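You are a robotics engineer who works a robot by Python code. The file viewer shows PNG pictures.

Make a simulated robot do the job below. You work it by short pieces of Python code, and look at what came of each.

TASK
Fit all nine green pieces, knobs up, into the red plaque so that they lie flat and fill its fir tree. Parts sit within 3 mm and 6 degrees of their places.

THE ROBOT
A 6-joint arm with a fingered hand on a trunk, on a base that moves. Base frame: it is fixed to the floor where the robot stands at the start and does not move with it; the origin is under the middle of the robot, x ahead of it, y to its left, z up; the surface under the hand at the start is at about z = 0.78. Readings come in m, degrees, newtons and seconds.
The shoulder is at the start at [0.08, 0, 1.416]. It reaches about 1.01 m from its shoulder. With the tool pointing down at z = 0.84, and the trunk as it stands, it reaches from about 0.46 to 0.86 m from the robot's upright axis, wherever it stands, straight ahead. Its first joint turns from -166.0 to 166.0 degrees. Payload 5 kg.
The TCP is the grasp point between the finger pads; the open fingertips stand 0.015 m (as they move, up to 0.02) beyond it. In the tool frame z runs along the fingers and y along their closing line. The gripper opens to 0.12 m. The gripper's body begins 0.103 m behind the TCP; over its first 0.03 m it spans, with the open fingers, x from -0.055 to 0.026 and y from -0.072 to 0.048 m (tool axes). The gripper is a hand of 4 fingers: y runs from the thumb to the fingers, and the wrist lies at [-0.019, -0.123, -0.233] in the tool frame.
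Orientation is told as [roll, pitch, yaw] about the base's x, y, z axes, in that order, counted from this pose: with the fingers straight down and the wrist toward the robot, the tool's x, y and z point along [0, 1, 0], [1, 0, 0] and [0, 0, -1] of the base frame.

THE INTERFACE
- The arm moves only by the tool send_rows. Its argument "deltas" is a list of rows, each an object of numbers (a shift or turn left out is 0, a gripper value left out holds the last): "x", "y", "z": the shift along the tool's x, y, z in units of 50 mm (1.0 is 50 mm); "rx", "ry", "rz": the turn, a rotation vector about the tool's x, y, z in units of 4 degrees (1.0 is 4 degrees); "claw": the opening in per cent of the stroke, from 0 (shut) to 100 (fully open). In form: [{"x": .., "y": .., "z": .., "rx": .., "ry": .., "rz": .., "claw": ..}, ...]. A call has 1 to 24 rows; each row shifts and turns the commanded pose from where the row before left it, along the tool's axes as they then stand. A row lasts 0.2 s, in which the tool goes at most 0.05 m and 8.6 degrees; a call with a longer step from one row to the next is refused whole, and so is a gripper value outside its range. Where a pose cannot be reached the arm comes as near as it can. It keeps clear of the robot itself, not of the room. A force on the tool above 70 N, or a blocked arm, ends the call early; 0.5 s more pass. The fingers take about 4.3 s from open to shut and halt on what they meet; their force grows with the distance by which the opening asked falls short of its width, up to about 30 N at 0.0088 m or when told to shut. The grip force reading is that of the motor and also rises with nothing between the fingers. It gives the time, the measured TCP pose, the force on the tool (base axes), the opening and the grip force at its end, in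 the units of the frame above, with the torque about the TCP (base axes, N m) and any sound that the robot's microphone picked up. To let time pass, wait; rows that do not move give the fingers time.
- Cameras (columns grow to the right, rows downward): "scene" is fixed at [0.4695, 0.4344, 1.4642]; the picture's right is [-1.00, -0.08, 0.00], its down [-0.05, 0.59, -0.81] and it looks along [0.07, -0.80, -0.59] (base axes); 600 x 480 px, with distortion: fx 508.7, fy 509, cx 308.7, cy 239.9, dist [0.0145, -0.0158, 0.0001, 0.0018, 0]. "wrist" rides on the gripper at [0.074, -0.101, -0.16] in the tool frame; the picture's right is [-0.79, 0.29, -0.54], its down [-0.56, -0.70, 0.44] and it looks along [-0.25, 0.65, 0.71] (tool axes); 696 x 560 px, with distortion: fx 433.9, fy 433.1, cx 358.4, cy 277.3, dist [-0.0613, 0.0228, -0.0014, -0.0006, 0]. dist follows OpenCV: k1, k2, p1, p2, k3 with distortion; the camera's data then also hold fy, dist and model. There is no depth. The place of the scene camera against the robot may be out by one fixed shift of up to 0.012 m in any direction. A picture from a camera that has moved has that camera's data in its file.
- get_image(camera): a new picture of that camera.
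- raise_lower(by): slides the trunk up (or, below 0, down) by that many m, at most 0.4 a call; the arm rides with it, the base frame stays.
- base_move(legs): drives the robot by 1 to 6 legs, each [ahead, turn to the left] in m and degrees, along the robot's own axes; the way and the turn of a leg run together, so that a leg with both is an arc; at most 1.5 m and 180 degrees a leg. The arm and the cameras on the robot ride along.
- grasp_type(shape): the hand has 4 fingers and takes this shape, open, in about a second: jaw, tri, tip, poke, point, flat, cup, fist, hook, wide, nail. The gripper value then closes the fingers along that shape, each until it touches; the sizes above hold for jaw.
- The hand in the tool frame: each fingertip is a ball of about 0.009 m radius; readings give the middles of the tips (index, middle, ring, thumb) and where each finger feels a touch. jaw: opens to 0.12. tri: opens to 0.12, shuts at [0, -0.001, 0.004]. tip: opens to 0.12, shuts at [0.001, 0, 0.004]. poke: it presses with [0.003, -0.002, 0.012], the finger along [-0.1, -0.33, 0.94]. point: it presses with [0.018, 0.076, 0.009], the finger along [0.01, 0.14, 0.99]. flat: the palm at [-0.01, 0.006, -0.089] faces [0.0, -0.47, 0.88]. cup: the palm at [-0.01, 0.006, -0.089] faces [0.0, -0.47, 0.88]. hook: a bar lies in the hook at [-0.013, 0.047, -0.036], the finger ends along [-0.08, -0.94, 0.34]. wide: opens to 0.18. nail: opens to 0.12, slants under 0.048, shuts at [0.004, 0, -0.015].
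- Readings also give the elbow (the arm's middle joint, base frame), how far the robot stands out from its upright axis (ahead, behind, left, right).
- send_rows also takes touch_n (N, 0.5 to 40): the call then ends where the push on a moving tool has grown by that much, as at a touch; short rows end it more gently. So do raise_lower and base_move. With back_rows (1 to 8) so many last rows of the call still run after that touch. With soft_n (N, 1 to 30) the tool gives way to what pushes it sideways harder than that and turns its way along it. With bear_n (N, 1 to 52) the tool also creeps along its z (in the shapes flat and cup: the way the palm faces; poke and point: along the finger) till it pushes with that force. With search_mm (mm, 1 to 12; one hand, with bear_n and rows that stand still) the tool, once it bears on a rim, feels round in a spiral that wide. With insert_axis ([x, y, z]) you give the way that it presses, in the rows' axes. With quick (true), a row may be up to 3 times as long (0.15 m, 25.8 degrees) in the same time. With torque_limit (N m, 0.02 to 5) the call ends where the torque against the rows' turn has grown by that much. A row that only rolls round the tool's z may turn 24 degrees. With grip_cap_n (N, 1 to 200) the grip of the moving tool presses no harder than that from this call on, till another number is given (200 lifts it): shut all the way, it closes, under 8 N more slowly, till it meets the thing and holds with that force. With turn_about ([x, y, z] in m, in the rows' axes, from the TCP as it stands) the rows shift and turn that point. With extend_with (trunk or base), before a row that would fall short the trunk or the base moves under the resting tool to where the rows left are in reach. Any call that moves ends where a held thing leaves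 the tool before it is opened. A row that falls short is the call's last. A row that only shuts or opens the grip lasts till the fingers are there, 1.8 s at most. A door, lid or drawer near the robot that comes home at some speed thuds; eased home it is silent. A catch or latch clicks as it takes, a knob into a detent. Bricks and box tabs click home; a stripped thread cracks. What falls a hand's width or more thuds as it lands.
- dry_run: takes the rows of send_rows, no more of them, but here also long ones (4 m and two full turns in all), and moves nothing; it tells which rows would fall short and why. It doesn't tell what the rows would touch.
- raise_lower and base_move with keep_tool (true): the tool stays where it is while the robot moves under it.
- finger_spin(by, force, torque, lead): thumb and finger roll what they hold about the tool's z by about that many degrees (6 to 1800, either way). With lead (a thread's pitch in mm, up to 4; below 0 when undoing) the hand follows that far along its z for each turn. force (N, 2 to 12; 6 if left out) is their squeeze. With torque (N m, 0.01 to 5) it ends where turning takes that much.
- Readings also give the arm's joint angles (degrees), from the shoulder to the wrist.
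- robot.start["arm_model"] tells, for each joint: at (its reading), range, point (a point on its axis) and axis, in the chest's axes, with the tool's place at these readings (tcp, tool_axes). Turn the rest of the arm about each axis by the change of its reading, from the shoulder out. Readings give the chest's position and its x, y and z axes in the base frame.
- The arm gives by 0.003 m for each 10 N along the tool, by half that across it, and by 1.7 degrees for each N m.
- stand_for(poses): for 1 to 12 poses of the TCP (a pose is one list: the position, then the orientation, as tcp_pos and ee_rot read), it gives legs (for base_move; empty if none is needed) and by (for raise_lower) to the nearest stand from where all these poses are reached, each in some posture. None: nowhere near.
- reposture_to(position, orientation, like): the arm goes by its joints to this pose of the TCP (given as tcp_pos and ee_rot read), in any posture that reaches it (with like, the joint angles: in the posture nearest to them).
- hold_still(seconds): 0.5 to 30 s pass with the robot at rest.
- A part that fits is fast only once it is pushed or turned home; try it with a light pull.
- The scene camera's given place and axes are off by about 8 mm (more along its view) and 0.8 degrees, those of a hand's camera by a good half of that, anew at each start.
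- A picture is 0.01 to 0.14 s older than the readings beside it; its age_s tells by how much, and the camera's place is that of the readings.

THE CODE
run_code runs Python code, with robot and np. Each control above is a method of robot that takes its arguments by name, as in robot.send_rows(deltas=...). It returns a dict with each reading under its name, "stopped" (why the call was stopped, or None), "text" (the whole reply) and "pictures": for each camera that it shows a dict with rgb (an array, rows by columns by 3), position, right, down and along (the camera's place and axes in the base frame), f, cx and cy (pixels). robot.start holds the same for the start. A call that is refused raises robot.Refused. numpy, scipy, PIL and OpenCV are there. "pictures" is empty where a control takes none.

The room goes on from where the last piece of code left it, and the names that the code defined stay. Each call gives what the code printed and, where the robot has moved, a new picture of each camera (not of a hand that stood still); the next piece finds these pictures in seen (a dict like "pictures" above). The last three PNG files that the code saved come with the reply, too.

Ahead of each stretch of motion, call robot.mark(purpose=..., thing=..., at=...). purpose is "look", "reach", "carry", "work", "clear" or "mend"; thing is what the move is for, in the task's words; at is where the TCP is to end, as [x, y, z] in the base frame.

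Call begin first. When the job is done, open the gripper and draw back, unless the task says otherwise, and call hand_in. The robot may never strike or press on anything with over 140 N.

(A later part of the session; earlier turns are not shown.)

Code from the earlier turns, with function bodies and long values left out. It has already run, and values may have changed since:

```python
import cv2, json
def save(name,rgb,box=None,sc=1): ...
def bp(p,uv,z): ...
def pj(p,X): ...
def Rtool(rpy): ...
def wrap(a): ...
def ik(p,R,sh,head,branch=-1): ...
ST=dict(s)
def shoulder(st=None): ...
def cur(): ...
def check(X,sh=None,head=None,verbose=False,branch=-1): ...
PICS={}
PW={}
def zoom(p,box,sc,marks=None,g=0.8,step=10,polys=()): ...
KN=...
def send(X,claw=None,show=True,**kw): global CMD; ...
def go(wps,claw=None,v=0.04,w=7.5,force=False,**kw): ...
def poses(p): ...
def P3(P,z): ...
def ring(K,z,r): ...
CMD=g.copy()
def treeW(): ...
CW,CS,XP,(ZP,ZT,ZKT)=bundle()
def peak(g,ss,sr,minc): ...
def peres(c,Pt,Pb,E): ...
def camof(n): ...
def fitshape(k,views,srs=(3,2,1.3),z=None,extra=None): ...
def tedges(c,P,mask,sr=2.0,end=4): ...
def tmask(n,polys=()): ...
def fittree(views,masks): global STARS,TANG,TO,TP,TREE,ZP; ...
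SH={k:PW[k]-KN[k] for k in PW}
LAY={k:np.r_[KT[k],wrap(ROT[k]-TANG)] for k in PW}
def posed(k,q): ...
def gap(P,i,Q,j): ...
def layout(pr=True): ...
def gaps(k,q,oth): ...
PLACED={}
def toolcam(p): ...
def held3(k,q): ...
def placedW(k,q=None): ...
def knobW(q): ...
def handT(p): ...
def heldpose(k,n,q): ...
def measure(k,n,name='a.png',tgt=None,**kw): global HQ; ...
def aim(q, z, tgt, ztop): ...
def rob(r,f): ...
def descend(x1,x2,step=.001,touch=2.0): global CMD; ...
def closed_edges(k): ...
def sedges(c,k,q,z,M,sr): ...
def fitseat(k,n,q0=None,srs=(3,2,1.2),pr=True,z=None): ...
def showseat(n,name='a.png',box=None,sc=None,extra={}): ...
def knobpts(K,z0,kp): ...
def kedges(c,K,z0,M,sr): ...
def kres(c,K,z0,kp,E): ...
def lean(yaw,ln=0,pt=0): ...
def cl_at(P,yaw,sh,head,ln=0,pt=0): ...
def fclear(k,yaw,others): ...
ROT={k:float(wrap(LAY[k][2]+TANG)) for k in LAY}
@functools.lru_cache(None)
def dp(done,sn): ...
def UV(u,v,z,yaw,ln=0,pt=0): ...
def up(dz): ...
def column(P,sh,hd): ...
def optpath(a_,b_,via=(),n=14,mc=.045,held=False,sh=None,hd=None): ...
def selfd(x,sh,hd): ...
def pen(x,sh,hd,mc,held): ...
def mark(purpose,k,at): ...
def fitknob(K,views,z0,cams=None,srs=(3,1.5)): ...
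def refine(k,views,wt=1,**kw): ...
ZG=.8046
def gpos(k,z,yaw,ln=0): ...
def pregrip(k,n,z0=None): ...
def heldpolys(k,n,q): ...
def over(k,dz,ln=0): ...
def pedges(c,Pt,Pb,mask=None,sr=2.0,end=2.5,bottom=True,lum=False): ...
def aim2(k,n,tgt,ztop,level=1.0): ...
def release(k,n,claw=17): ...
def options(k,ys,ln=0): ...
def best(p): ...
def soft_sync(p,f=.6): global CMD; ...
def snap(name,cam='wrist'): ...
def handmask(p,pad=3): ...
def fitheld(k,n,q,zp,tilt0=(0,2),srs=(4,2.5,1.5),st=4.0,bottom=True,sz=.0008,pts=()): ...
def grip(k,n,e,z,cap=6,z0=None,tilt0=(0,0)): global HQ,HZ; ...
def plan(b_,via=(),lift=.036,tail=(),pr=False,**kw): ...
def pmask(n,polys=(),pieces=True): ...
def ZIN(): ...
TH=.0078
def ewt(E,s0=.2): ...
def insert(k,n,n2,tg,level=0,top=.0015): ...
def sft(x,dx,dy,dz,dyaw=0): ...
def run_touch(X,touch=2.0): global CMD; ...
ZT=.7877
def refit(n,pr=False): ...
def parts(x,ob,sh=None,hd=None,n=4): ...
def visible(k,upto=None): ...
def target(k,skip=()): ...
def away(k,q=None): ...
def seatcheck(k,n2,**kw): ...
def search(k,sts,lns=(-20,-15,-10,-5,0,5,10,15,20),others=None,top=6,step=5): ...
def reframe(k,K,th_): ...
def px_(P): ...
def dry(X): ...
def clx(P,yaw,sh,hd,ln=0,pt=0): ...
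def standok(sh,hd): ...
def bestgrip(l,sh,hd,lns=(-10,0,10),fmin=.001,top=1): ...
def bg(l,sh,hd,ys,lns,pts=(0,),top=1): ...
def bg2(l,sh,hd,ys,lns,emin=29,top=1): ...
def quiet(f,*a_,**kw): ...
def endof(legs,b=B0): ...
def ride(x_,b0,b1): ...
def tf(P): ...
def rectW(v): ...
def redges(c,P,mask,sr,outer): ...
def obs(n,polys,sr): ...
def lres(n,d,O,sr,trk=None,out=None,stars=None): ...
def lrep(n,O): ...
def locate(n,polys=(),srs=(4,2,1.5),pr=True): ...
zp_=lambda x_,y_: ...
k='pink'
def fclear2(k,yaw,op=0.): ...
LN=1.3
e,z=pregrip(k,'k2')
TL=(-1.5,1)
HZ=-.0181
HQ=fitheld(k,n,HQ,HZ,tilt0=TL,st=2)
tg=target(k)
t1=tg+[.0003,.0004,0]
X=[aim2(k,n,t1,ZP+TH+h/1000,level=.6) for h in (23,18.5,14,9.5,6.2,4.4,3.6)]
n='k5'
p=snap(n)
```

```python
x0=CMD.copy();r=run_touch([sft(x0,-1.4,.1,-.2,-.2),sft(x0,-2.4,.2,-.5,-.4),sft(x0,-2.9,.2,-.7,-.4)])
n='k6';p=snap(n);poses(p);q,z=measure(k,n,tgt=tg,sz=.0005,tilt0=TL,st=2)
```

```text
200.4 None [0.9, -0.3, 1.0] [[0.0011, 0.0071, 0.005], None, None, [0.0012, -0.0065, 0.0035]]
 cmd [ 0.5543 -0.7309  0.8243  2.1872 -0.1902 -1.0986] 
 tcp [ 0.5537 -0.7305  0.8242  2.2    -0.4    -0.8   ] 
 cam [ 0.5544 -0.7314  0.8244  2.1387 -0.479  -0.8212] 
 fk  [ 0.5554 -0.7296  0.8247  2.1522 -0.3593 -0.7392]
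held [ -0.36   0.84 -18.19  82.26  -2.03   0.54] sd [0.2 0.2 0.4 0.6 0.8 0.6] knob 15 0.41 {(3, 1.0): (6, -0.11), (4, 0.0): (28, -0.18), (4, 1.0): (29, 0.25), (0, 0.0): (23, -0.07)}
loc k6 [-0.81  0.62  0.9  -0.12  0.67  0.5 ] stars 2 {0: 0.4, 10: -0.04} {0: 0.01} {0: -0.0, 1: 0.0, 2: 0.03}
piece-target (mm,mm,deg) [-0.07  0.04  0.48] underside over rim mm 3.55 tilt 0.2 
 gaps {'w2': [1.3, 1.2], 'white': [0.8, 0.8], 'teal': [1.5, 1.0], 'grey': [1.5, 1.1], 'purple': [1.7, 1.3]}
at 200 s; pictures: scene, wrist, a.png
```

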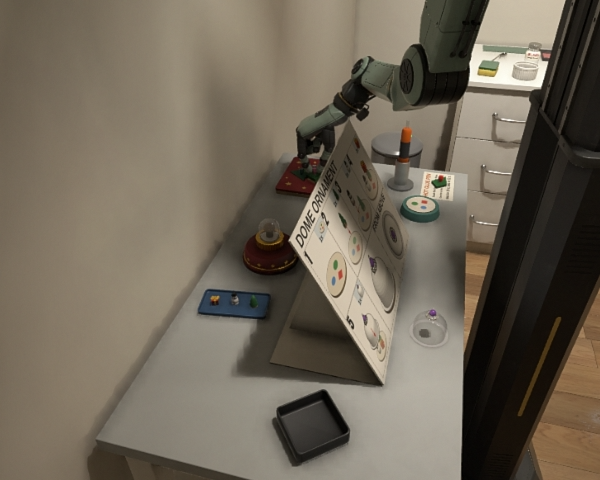

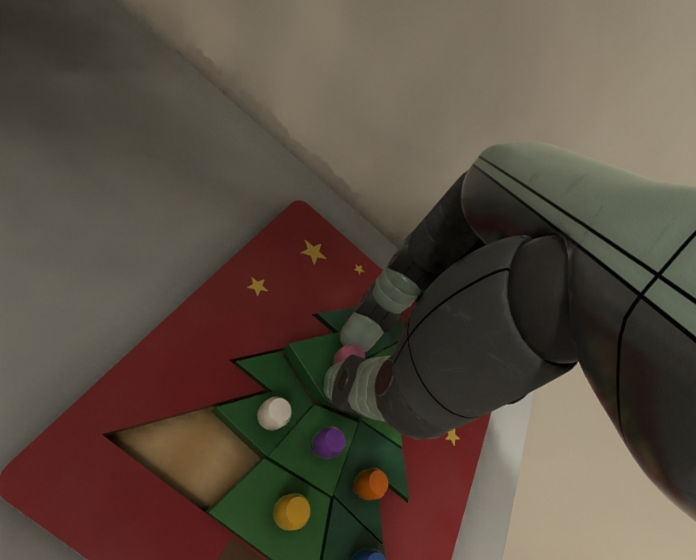

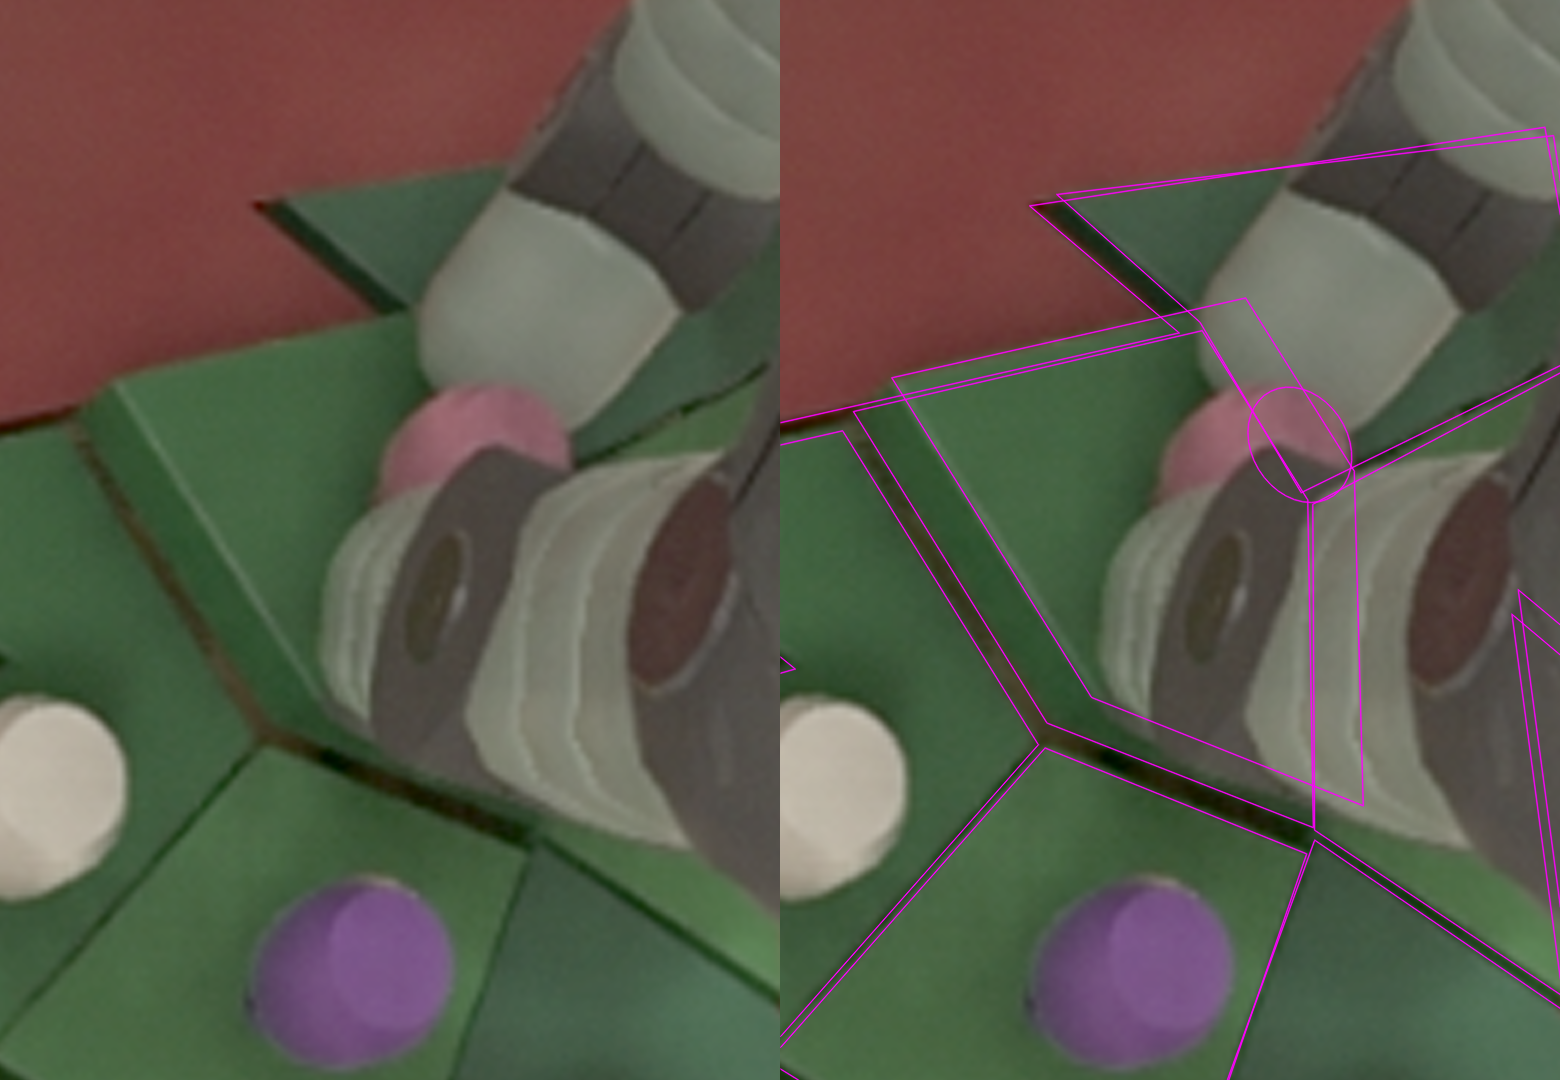

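```python
x0=CMD.copy();X=[sft(x0,.1,0,-d,0) for d in (.8,1.7,2.6,3.6,4.6,5.8,7,8.2,9.1,9.8,10.4)]
r=run_touch(X);q=seatcheck(k,'k7',tilt0=TL,st=2);poses(PICS['k7'])
```

```text
203.3 stopped in row 11: the force on the tool changed by as much as was asked; the commanded pose now lies on the row's line, as far along as the tool got [-0.9, 1.0, 0.9] [[0.0022, 0.0057, 0.0046], None, None, [0.0013, -0.0062, 0.004]]
loc k7 [-1.05  0.64 -0.28 -0.05 -0.34  0.14] stars 2 {0: -0.55, 10: -0.05} {0: 0.05} {0: 0.02, 1: -0.0, 2: 0.03}
top over seated height mm 0.1
yellow [-0.42  0.14  0.21] purple [-0.18 -0.77 -0.34] orange [ 0.31 -0.53 -0.31] white [-0.3  -0.89  0.16] grey [ 0.87  0.63 -1.75] teal [ 0.27  0.8  -0.72] blue [ 0.36 -0.27 -0.22] 
seat pink [-0.31 -0.58 -0.94] sd [0.1  0.09 0.42] {0: (23, -0.0), 4: (29, -0.0)} 
     {'w2': [1.1, 1.8], 'white': [0.7, 1.5], 'teal': [1.0, 0.9], 'grey': [1.0, 1.3], 'purple': [1.1, 1.3]}
 cmd [ 0.5544 -0.7309  0.8152  2.1872 -0.1902 -1.0986] 
 tcp [ 0.5535 -0.7302  0.8156  2.2    -0.4    -1.3   ] 
 cam [ 0.5543 -0.7307  0.8156  2.2349 -0.4897 -1.235 ] 
 fk  [ 0.5554 -0.7298  0.815   2.1878 -0.3569 -1.1458]
at 203 s; pictures: scene, wrist, a.png
```

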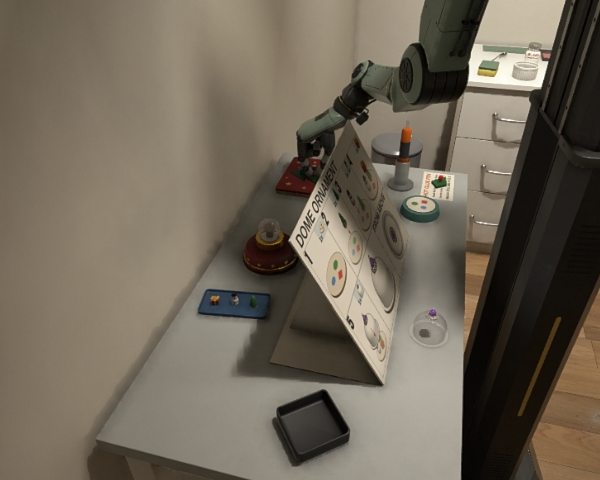

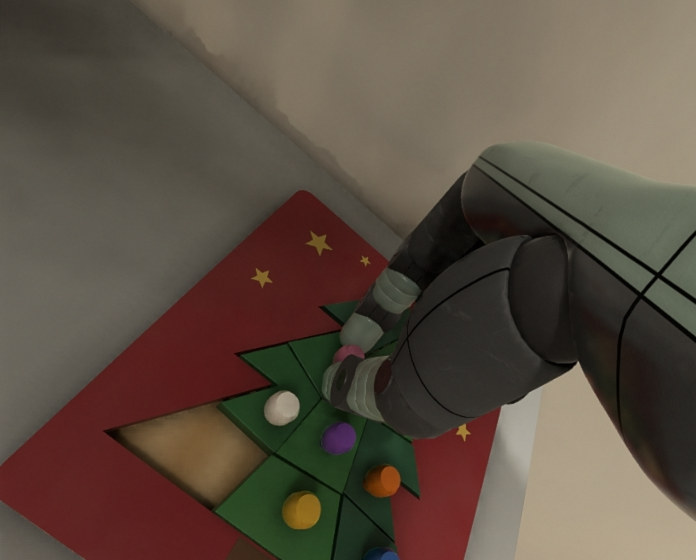

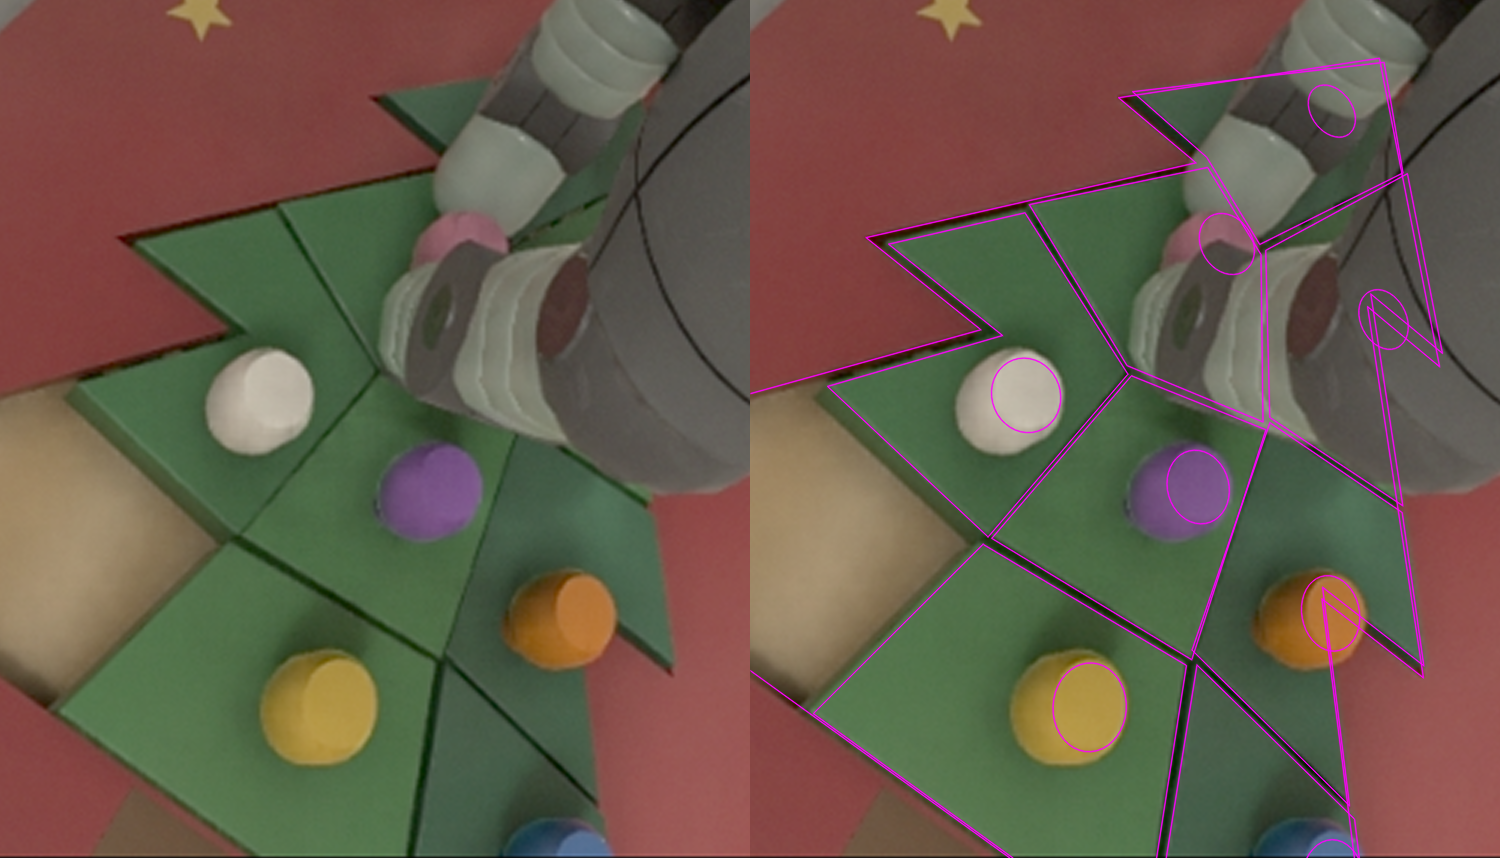

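```python
PLACED[k]=q;release(k,'k8',claw=13.5);print(PICS['k8']['tips'][[0,3]])
k='red';sh,hd=shoulder();YW=136-360;LN=-12
print(*bg(k,sh,hd,[0,3,6],[-12],top=3),sep='\n')
X=plan(gpos(k,.90,YW,LN),[UV(.64,-.60,.93,-30),UV(.57,-.59,1.02,-80),UV(.48,-.60,1.04,-135),UV(.39,-.64,1.02,-185,-5),UV(.355,-.69,.96,-215,-10)],pr=True,mc=.055,n=20)
```

```text
t 204.8 | stopped None | tcp_pos [0.5536, -0.7303, 0.8153] | ee_rot [2.2, -0.4, -1.3] | contact_force [-0.5, -0.6, 0.5] | width 0.0154 | gripper_force 0.0 {'mean force': [-0.05, 0.21, 0.27], "joints allow a turn about the tool's z of": [190.0, -50.0]}
loc k8 [-0.74  0.68  0.11 -0.07 -0.17 -0.01] stars 2 {0: -0.52, 10: -0.07} {0: 0.04} {0: 0.01, 1: -0.0, 2: 0.01}
seat pink [-0.31 -0.61 -0.91] sd [0.1  0.09 0.41] {0: (26, -0.0), 4: (26, -0.01)} 
     {'w2': [1.2, 1.8], 'white': [0.7, 1.5], 'teal': [1.0, 0.9], 'grey': [1.0, 1.3], 'purple': [1.1, 1.3]}
[[ 0.002   0.0172  0.0049]
 [ 0.0002 -0.0184  0.0039]]
(0.044, -12, 0, 'place', 3, 0.045, 'card', 'pick', 136, 0.044, 'glue', 'fing', 10.7, 'elb', [85, 38])
(0.042, -12, 0, 'place', 6, 0.052, 'glue', 'pick', 139, 0.042, 'glue', 'fing', 11.7, 'elb', [84, 40])
(0.038, -12, 0, 'place', 0, 0.038, 'card', 'pick', 133, 0.047, 'glue', 'fing', 9.6, 'elb', [85, 36])
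rows 32 clear (0.054, 'glue', 13) limits ok False qmin [  72.   -3.    0.   67.  -31. -119.  -82.] qmax [ 90.  20.   0. 111.  38. -71. 124.]
would fall short: row 16, 17 (row 16: joint 5 at its end (1 is at the shoulder); short by 0.008 m and 4.0 degrees; no clear posture reaches the last pose from here; it does with the base 0.1 m ahead and 0.0 to the left; it does with the tool turned by [-15.0, 0.0, -2.0] degrees about the base axes; with extend_with the robot looks for a place from which the rows are in reach)
clr [60, 62, 64, 70, 78, 87, 83, 74, 69, 64, 61, 57, 55, 54, 54, 54, 54, 55, 55, 55, 55, 54, 55, 55, 55, 57, 59, 61, 63, 63, 62, 62] cam 0.081
[[   0.673   -0.624    0.822    2.187   -0.19    -1.099]
 [   0.673   -0.624    0.848    2.187   -0.19    -1.099]
 [   0.649   -0.64     0.877    2.052    0.836  -13.927]
 [   0.619   -0.66     0.908    1.857    1.985  -30.195]
 [   0.588   -0.68     0.936    1.657    2.899  -46.478]
 [   0.557   -0.7      0.96     1.482    3.61   -62.771]
 [   0.527   -0.719    0.977    1.346    4.193  -79.07 ]
 [   0.497   -0.736    0.987    1.228    4.733  -95.37 ]
 [   0.467   -0.749    0.986    1.086    5.26  -111.671]
 [   0.438   -0.757    0.975    0.865    5.736 -127.972]
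 [   0.411   -0.761    0.956    0.484    6.128 -144.272]
 [   0.389   -0.759    0.933   -0.188    6.251 -160.567]
 [   0.372   -0.752    0.909   -1.401    5.941 -176.826]
 [   0.36    -0.74     0.892   -3.555    4.908 -192.954]
 [   0.354   -0.722    0.888   -7.032    2.949 -208.759]
 [   0.353   -0.703    0.897  -11.16     0.505 -221.759]]
Traceback (most recent call last):
  File "code159", line 4, in <module>
    X=plan(gpos(k,.90,YW,LN),[UV(.64,-.60,.93,-30),UV(.57,-.59,1.02,-80),UV(.48,-.60,1.04,-135),UV(.39,-.64,1.02,-185,-5),UV(.355,-.69,.96,-215,-10)],pr=True,mc=.055,n=20)
  File "code69", line 15, in plan
    if not ok or 'every row' not in tx: raise RuntimeError('path not clear')
                                        ^^^^^^^^^^^^^^^^^^^^^^^^^^^^^^^^^^^^
RuntimeError: path not clear
at 205 s; pictures: scene, wrist, a.png
```

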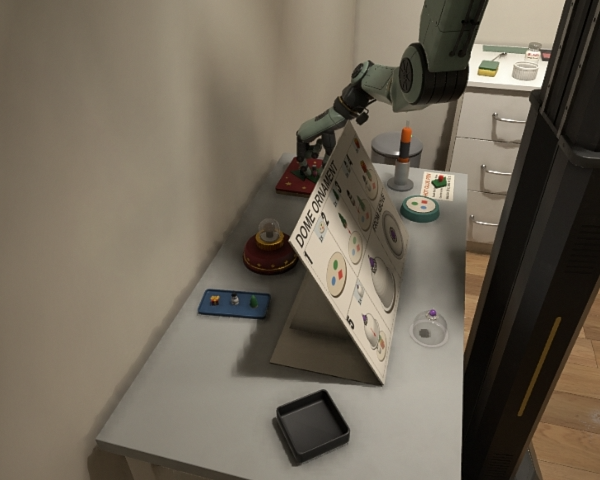

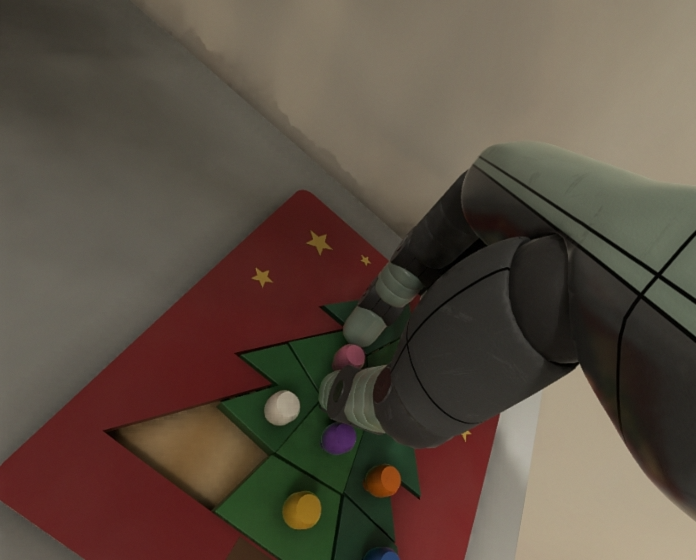

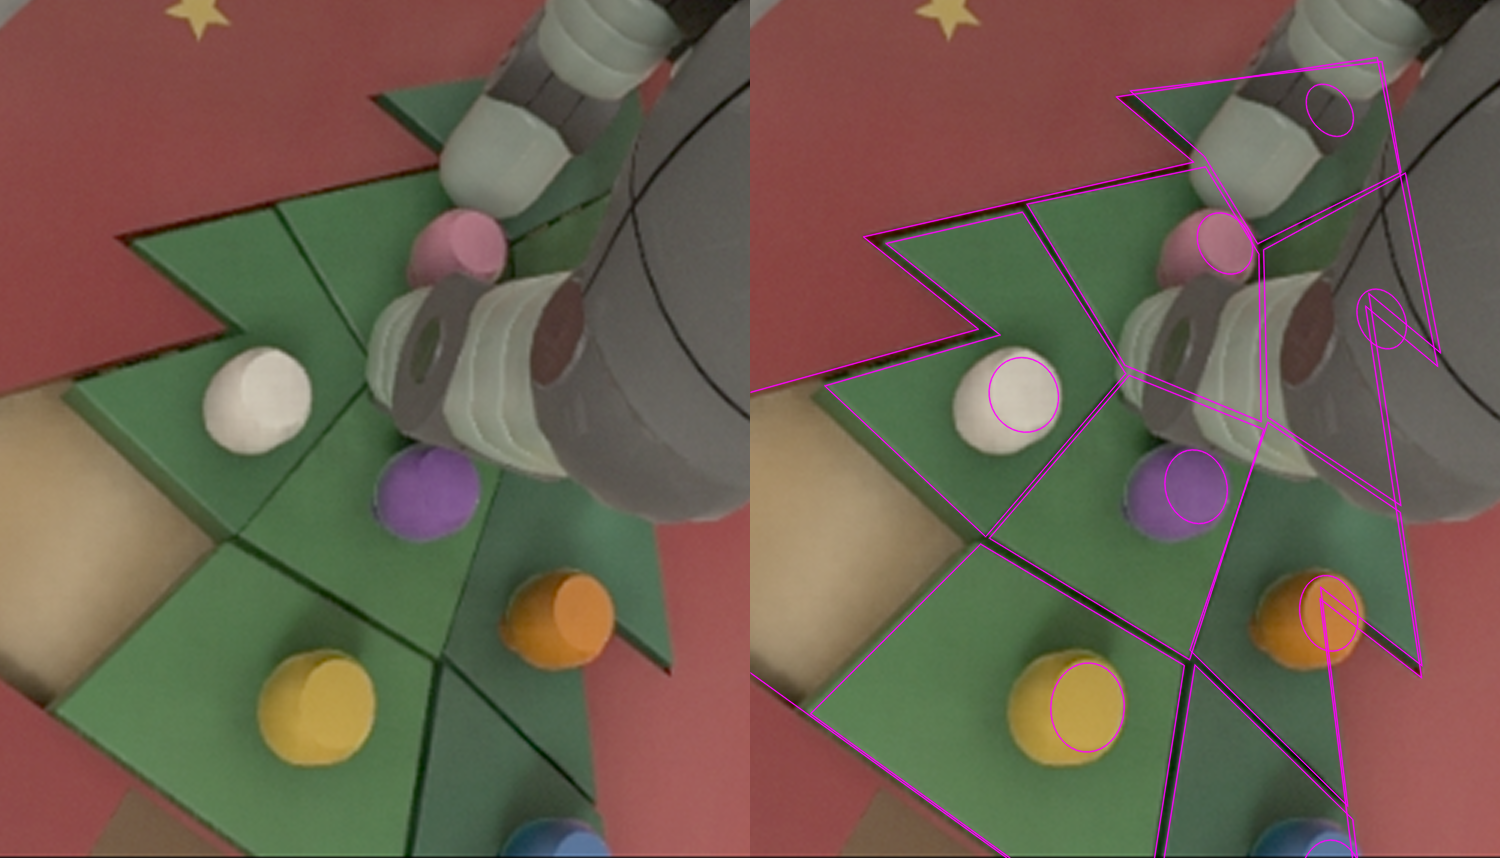

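```python
for ln,y_ in ((-12,136),(-9,132),(-6,128)):
    print(ln,y_,[(z_,ik(gpos(k,z_,y_,ln)[:3],Rtool([ln,0,y_]),sh,hd)[0][5].round()) for z_ in (.8046,.82,.84,.86,.88)],bg(k,sh,hd,[y_-133],[ln]))
```

```text
-12 136 [(0.8046, np.float64(-99.0)), (0.82, np.float64(-103.0)), (0.84, np.float64(-108.0)), (0.86, np.float64(-112.0)), (0.88, np.float64(-116.0))] [(0.044, -12, 0, 'place', 3, 0.045, 'card', 'pick', 136, 0.044, 'glue', 'fing', 10.7, 'elb', [85, 38])]
-9 132 [(0.8046, np.float64(-99.0)), (0.82, np.float64(-103.0)), (0.84, np.float64(-108.0)), (0.86, np.float64(-112.0)), (0.88, np.float64(-116.0))] [(0.04, -9, 0, 'place', -1, 0.043, 'card', 'pick', 132, 0.04, 'glue', 'fing', 9.3, 'elb', [84, 40])]
-6 128 [(0.8046, np.float64(-100.0)), (0.82, np.float64(-104.0)), (0.84, np.float64(-108.0)), (0.86, np.float64(-112.0)), (0.88, np.float64(-116.0))] [(0.035, -6, 0, 'place', -5, 0.041, 'card', 'pick', 128, 0.035, 'glue', 'fing', 7.8, 'elb', [84, 42])]
at 205 s; pictures: none, as the robot has not moved
```

```python
YW=134-360;LN=-10
X=plan(gpos(k,.85,YW,LN),[UV(.62,-.66,.91,-30),UV(.53,-.72,.975,-80),UV(.44,-.757,.975,-128),UV(.385,-.76,.92,-165,-2),UV(.36,-.735,.87,-200,-5)],pr=True,mc=.055,n=20)
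print(dry([*X[1::2],X[-1],gpos(k,ZG-.002,YW,LN)]))
```

```text
rows 32 clear (0.055, 'glue', 16) limits ok True qmin [  72.    1.    0.   56.  -32. -110.  -82.] qmax [ 90.  21.   0.  88.  38. -58. 131.]
every row is in reach
clr [60, 62, 64, 67, 70, 73, 74, 75, 75, 76, 72, 69, 64, 60, 58, 56, 55, 54, 54, 54, 54, 54, 54, 54, 55, 54, 54, 54, 54, 54, 55, 55] cam 0.082
[[   0.673   -0.624    0.822    2.187   -0.19    -1.099]
 [   0.673   -0.624    0.848    2.187   -0.19    -1.099]
 [   0.657   -0.642    0.854    1.804    1.453  -14.27 ]
 [   0.637   -0.664    0.857    1.322    3.234  -30.518]
 [   0.615   -0.685    0.86     0.843    4.62   -46.806]
 [   0.593   -0.706    0.863    0.372    5.619  -63.122]
 [   0.569   -0.725    0.865   -0.128    6.289  -79.454]
 [   0.545   -0.741    0.866   -0.727    6.677  -95.791]
 [   0.521   -0.755    0.866   -1.474    6.781 -112.127]
 [   0.496   -0.765    0.865   -2.364    6.637 -128.455]
 [   0.469   -0.769    0.864   -3.357    6.211 -144.773]
 [   0.442   -0.767    0.862   -4.46     5.542 -161.075]
 [   0.415   -0.758    0.86    -5.702    4.634 -177.356]
 [   0.39    -0.744    0.858   -7.086    3.436 -193.607]
 [   0.37    -0.723    0.855   -8.55     1.876 -209.819]
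 [   0.356   -0.703    0.851   -9.786    0.299 -223.575]]
every row is in reach
at 205 s; pictures: scene, wrist
```

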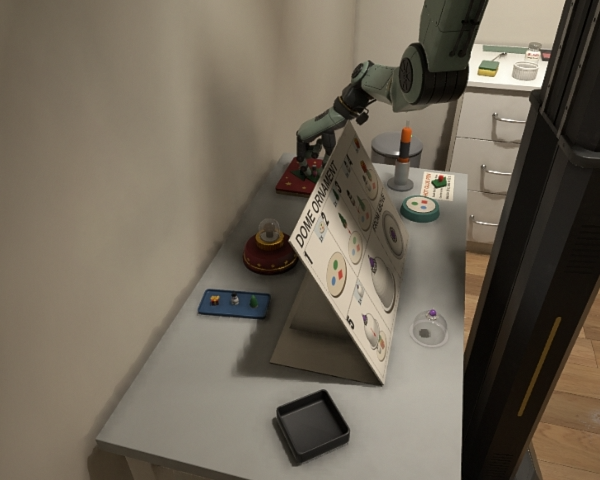

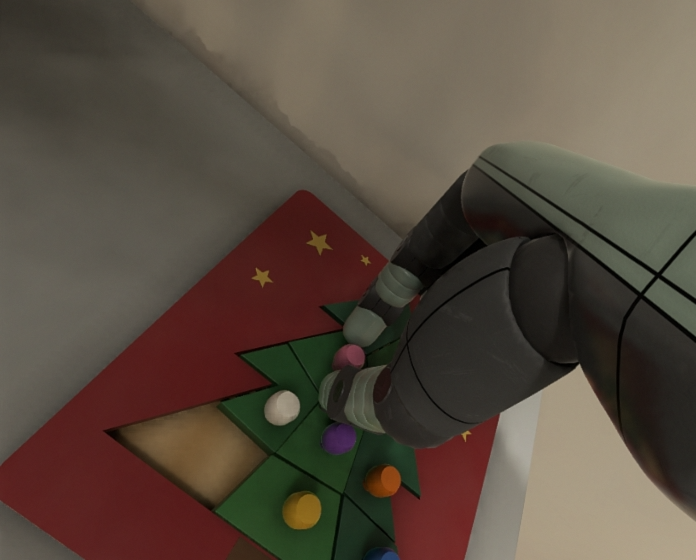

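```python
G_=(.3326,-.7306);tl_=[]
for n_ in ('t1','b4'):
    c=camof(n_);tl_.append(zoom(PICS[n_],(0,0,696,560),1,None,.7,0,polys=[pj(c,ring(G_,z_,r__)) for z_,r__ in ((.785,.04),(.85,.016),(.88,.016),(.91,.016))]))
ps=snap('s9','scene');c=camof('s9');tl_.append(cv2.resize(zoom(ps,(360,100,480,220),5,None,.7,0,polys=[pj(c,ring(G_,z_,r__)) for z_,r__ in ((.785,.04),(.85,.016),(.944,.016),(.962,.004))]+[pj(c,P3(PW['red'],ZT))]),(560,560)))
save('a.png',np.hstack(tl_))
```

```text
at 205 s; pictures: a.png
```

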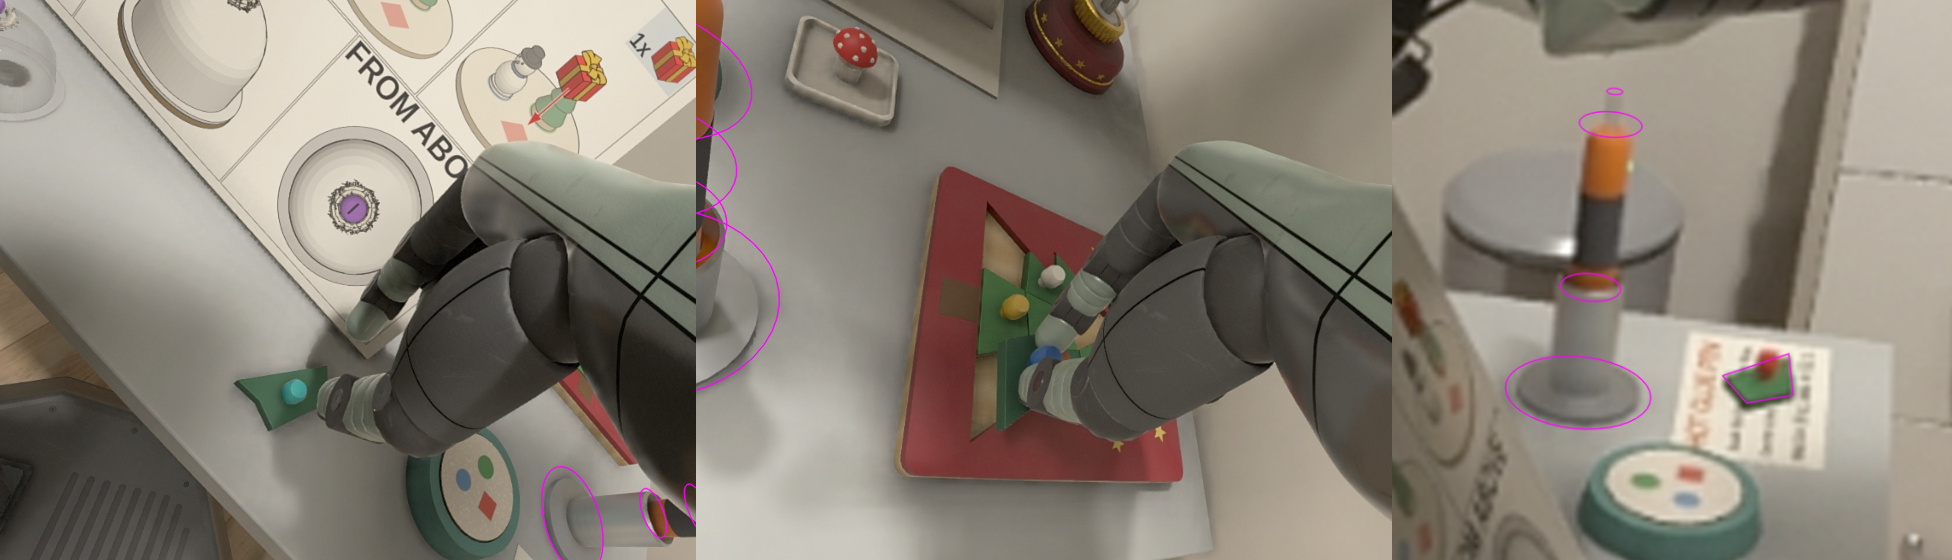

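```python
XR=X.copy();mark('reach',k,gpos(k,ZG,YW,LN));r=send(X,claw=[None,None,None,None,20])
print(CMD,cur());CMD[5]=wrap(CMD[5])
p=snap('r1');soft_sync(p);poses(p)
c=camof('r1');u=pj(c,P3(PW[k],ZT));print(u)
save('a.png',zoom(p,(220,320,370,460),7,None,.55,0,polys=[u]))
```

```text
t 208.6 | stopped None | tcp_pos [0.3946, -0.8282, 0.8663] | ee_rot [-0.9, 6.9, -104.0] | contact_force [0.4, -0.4, 0.2] | width 0.0219 | gripper_force 0.0 {"joints allow a turn about the tool's z of": [100.0, -130.0]}
t 212.2 | stopped None | tcp_pos [0.2277, -0.7483, 0.8514] | ee_rot [-9.9, -0.1, 133.9] | contact_force [0.8, -0.1, -0.5] | width 0.0219 | gripper_force 0.0 {"joints allow a turn about the tool's z of": [40.0, -270.0]}
[   0.2268   -0.75      0.8501  -10.        0.     -226.    ] [  0.2277  -0.7483   0.8514  -9.9     -0.1    133.9   ]
 cmd [  0.2273  -0.7489   0.8509  -9.94     0.0053 133.9159] 
 tcp [  0.2277  -0.7483   0.8514  -9.9     -0.1    133.9   ] 
 cam [  0.2265  -0.7485   0.8517  -9.845    0.0278 133.8222] 
 fk  [  0.2286  -0.7479   0.8511  -9.9551   0.0989 133.8572]
[[326.4299 390.9403]
 [292.495  421.7665]
 [229.9267 362.1307]
 [300.6268 352.1097]]
at 212 s; pictures: scene, wrist, a.png
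```

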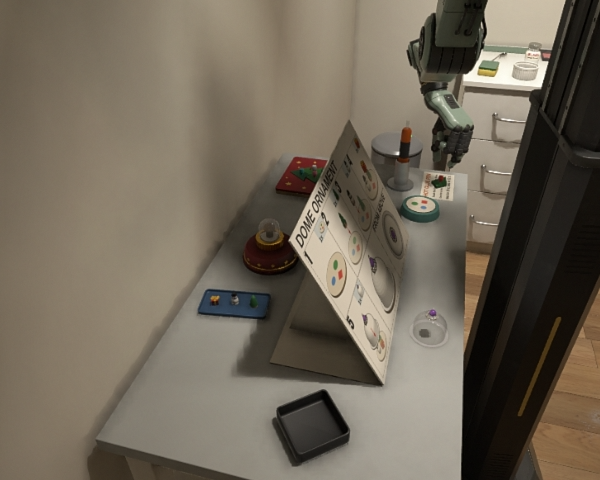

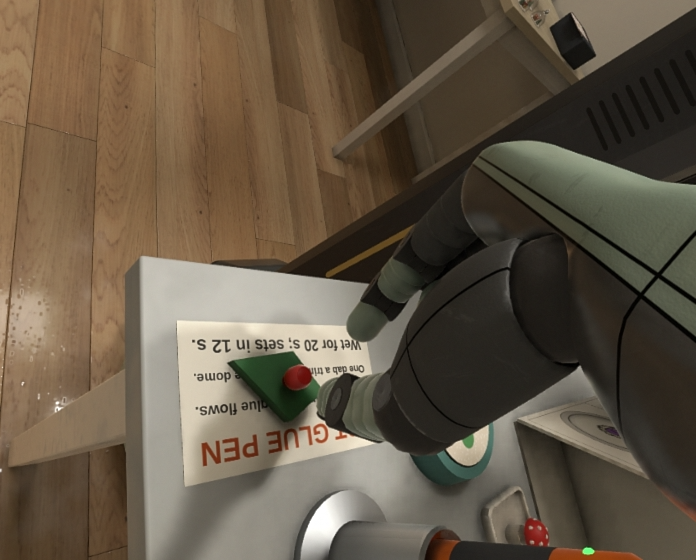

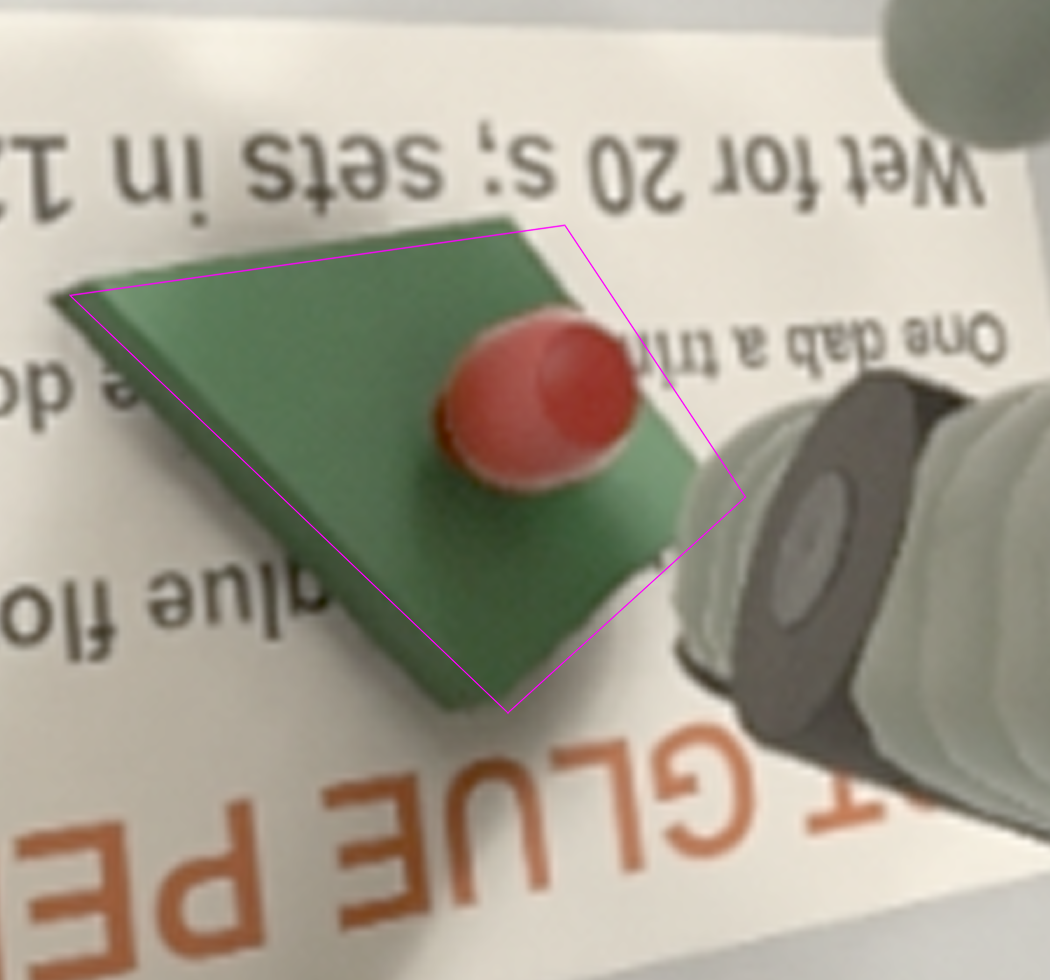

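```python
Z_=np.array([[728,492],[497,700],[88,283],[510,216]])/7-.5+[220,320]
PW[k]=bp(c,Z_,ZT)[:,:2];KN[k]=bp(c,[np.array([588,385])/7-.5+[220,320]],ZT+.0183)[0,:2];print(KN[k])
im=refine(k,['r1']);save('b.png',cv2.resize(im,None,fx=2,fy=2));print(np.round(SH[k]*1000,1).tolist(),ROT[k]);layout()
for l in ('white','yellow'): print(l,[((fitseat(l,n_,pr=False)-LAY[l])*[1000,1000,1]).round(2) for n_ in ('k4','k6','k8')],((PLACED[l]-LAY[l])*[1000,1000,1]).round(2))
```

```text
[ 0.2283 -0.7476]
red n [125] rms [0.08] off [[0.0, 0.0]] 
   len [29.6 47.6 39.1 31.1] ang [ 82.6 102.5  54.  120.9]
knob [ 0.2286 -0.7468] n [35] res 0.27
wall gap, piece gap [0.8277 1.1141]
red [   0.0157    0.0419 -122.037 ] {'w10': [0.9, 1.0], 'w0': [0.8, 0.9], 'white': [1.3, 1.2], 'yellow': [1.2, 1.0]}
[[12.1, 24.2], [22.0, -3.6], [-18.4, -28.9], [-15.7, 10.2]] -132.62751948462113
wall gap, piece gap [0.8277 1.1141]
pink [83.3 14.  91.8] {'w2': [0.8, 0.9], 'white': [1.1, 1.4], 'teal': [1.2, 1.3], 'grey': [1.1, 1.0], 'purple': [1.2, 1.1]}
blue [ 15.9 -41.7  97.2] {'w9': [0.9, 0.7], 'w10': [0.8, 0.8], 'orange': [1.1, 1.0], 'yellow': [1.1, 1.1]}
yellow [  16.3   -1.2 -161.9] {'w10': [0.8, 0.9], 'blue': [1.1, 1.1], 'red': [1.0, 1.2], 'purple': [1.3, 1.0]}
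purple [48.4  0.2  0.3] {'white': [1.1, 1.0], 'pink': [1.1, 1.2], 'orange': [1.2, 1.0], 'yellow': [1.1, 1.3]}
red [  15.7   41.9 -122. ] {'w10': [0.9, 1.0], 'w0': [0.8, 0.9], 'white': [1.3, 1.2], 'yellow': [1.2, 1.0]}
orange [ 45.  -27.6 -87.3] {'w7': [0.9, 0.8], 'w8': [0.8, 0.4], 'w9': [0.9, 0.5], 'grey': [1.0, 0.9], 'blue': [1.0, 1.1], 'purple': [1.0, 1.2]}
teal [119.1   8.9   6.2] {'w3': [0.8, 0.9], 'w4': [0.8, 0.9], 'w5': [1.1, 1.2], 'pink': [1.3, 1.2], 'grey': [1.1, 1.0]}
white [ 43.2  28.3 -82.4] {'w0': [0.8, 0.7], 'w1': [0.8, 0.8], 'w2': [0.9, 0.9], 'pink': [1.4, 1.1], 'purple': [1.0, 1.1], 'red': [1.2, 1.3]}
grey [ 90.9 -15.9  36.3] {'w5': [0.8, 0.8], 'w6': [1.0, 0.8], 'w7': [0.8, 0.8], 'pink': [1.0, 1.1], 'teal': [1.0, 1.1], 'orange': [0.9, 1.0]}
white [array([-0.15, -0.97,  0.06]), array([-0.11, -1.  ,  0.03]), array([-0.18, -1.02,  0.23])] [-0.28 -1.48  0.02]
yellow [array([-0.37,  0.17,  0.09]), array([-0.35,  0.11,  0.1 ]), array([-0.36,  0.15,  0.06])] [-0.43 -0.29 -0.17]
at 212 s; pictures: b.png
```

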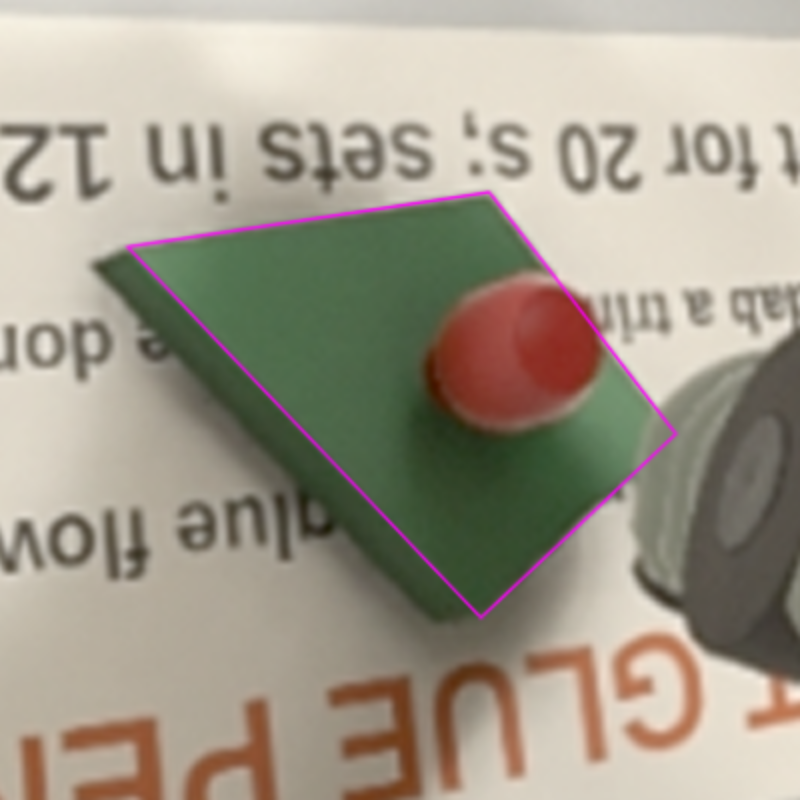

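```python
for y_ in (0,3,6,9): print(y_,fclear2(k,y_,.004),bg(k,sh,hd,[y_],[-11]))
YW=138;LN=-11
go([gpos(k,ZG+.0015,YW,LN)],claw=18,v=.013);e,z=pregrip(k,'r2');poses(PICS['r2'])
```

```text
0 {'white': (4.9, 'idx')} [(0.042, -11, 0, 'place', 0, 0.043, 'card', 'pick', 133, 0.042, 'glue', 'fing', 3.5, 'elb', [84, 39])]
3 {'white': (5.9, 'idx')} [(0.039, -11, 0, 'place', 3, 0.051, 'card', 'pick', 136, 0.039, 'glue', 'fing', 4.5, 'elb', [83, 41])]
6 {'white': (6.9, 'idx')} [(0.037, -11, 0, 'place', 6, 0.048, 'glue', 'pick', 139, 0.037, 'glue', 'fing', 5.6, 'elb', [82, 43])]
9 {} [(0.035, -11, 0, 'place', 9, 0.045, 'glue', 'pick', 142, 0.035, 'glue', 'fing', 6.6, 'elb', [82, 44])]
rows 6 clear (0.038, 'glue', 5) limits ok True qmin [  89.   21.    0.   43.  -21. -109.  130.] qmax [  90.   24.    0.   56.  -20. -100.  131.]
t 213.7 | stopped None | tcp_pos [0.2269, -0.7454, 0.8066] | ee_rot [-11.1, -0.3, 137.8] | contact_force [-0.3, -0.9, 0.2] | width 0.0207 | gripper_force 0.0 {"joints allow a turn about the tool's z of": [10.0, -220.0]}
knob [ 0.2287 -0.7463] n [19] res 0.22
knob off the pinch point (fwd,left) mm [-0.7 -0.5] tcp z 0.8058 [[0.0011, 0.0201, 0.0049], [0.0001, -0.0204, 0.0041]]
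 cmd [  0.2274  -0.7457   0.8062 -11.       0.     138.    ] 
 tcp [  0.2269  -0.7454   0.8066 -11.1     -0.3    137.8   ] 
 cam [  0.2256  -0.7458   0.8061 -10.9928  -0.404  137.7828] 
 fk  [  0.2274  -0.7441   0.8046 -11.1875  -0.3435 137.7287]
at 214 s; pictures: scene, wrist, a.png
```

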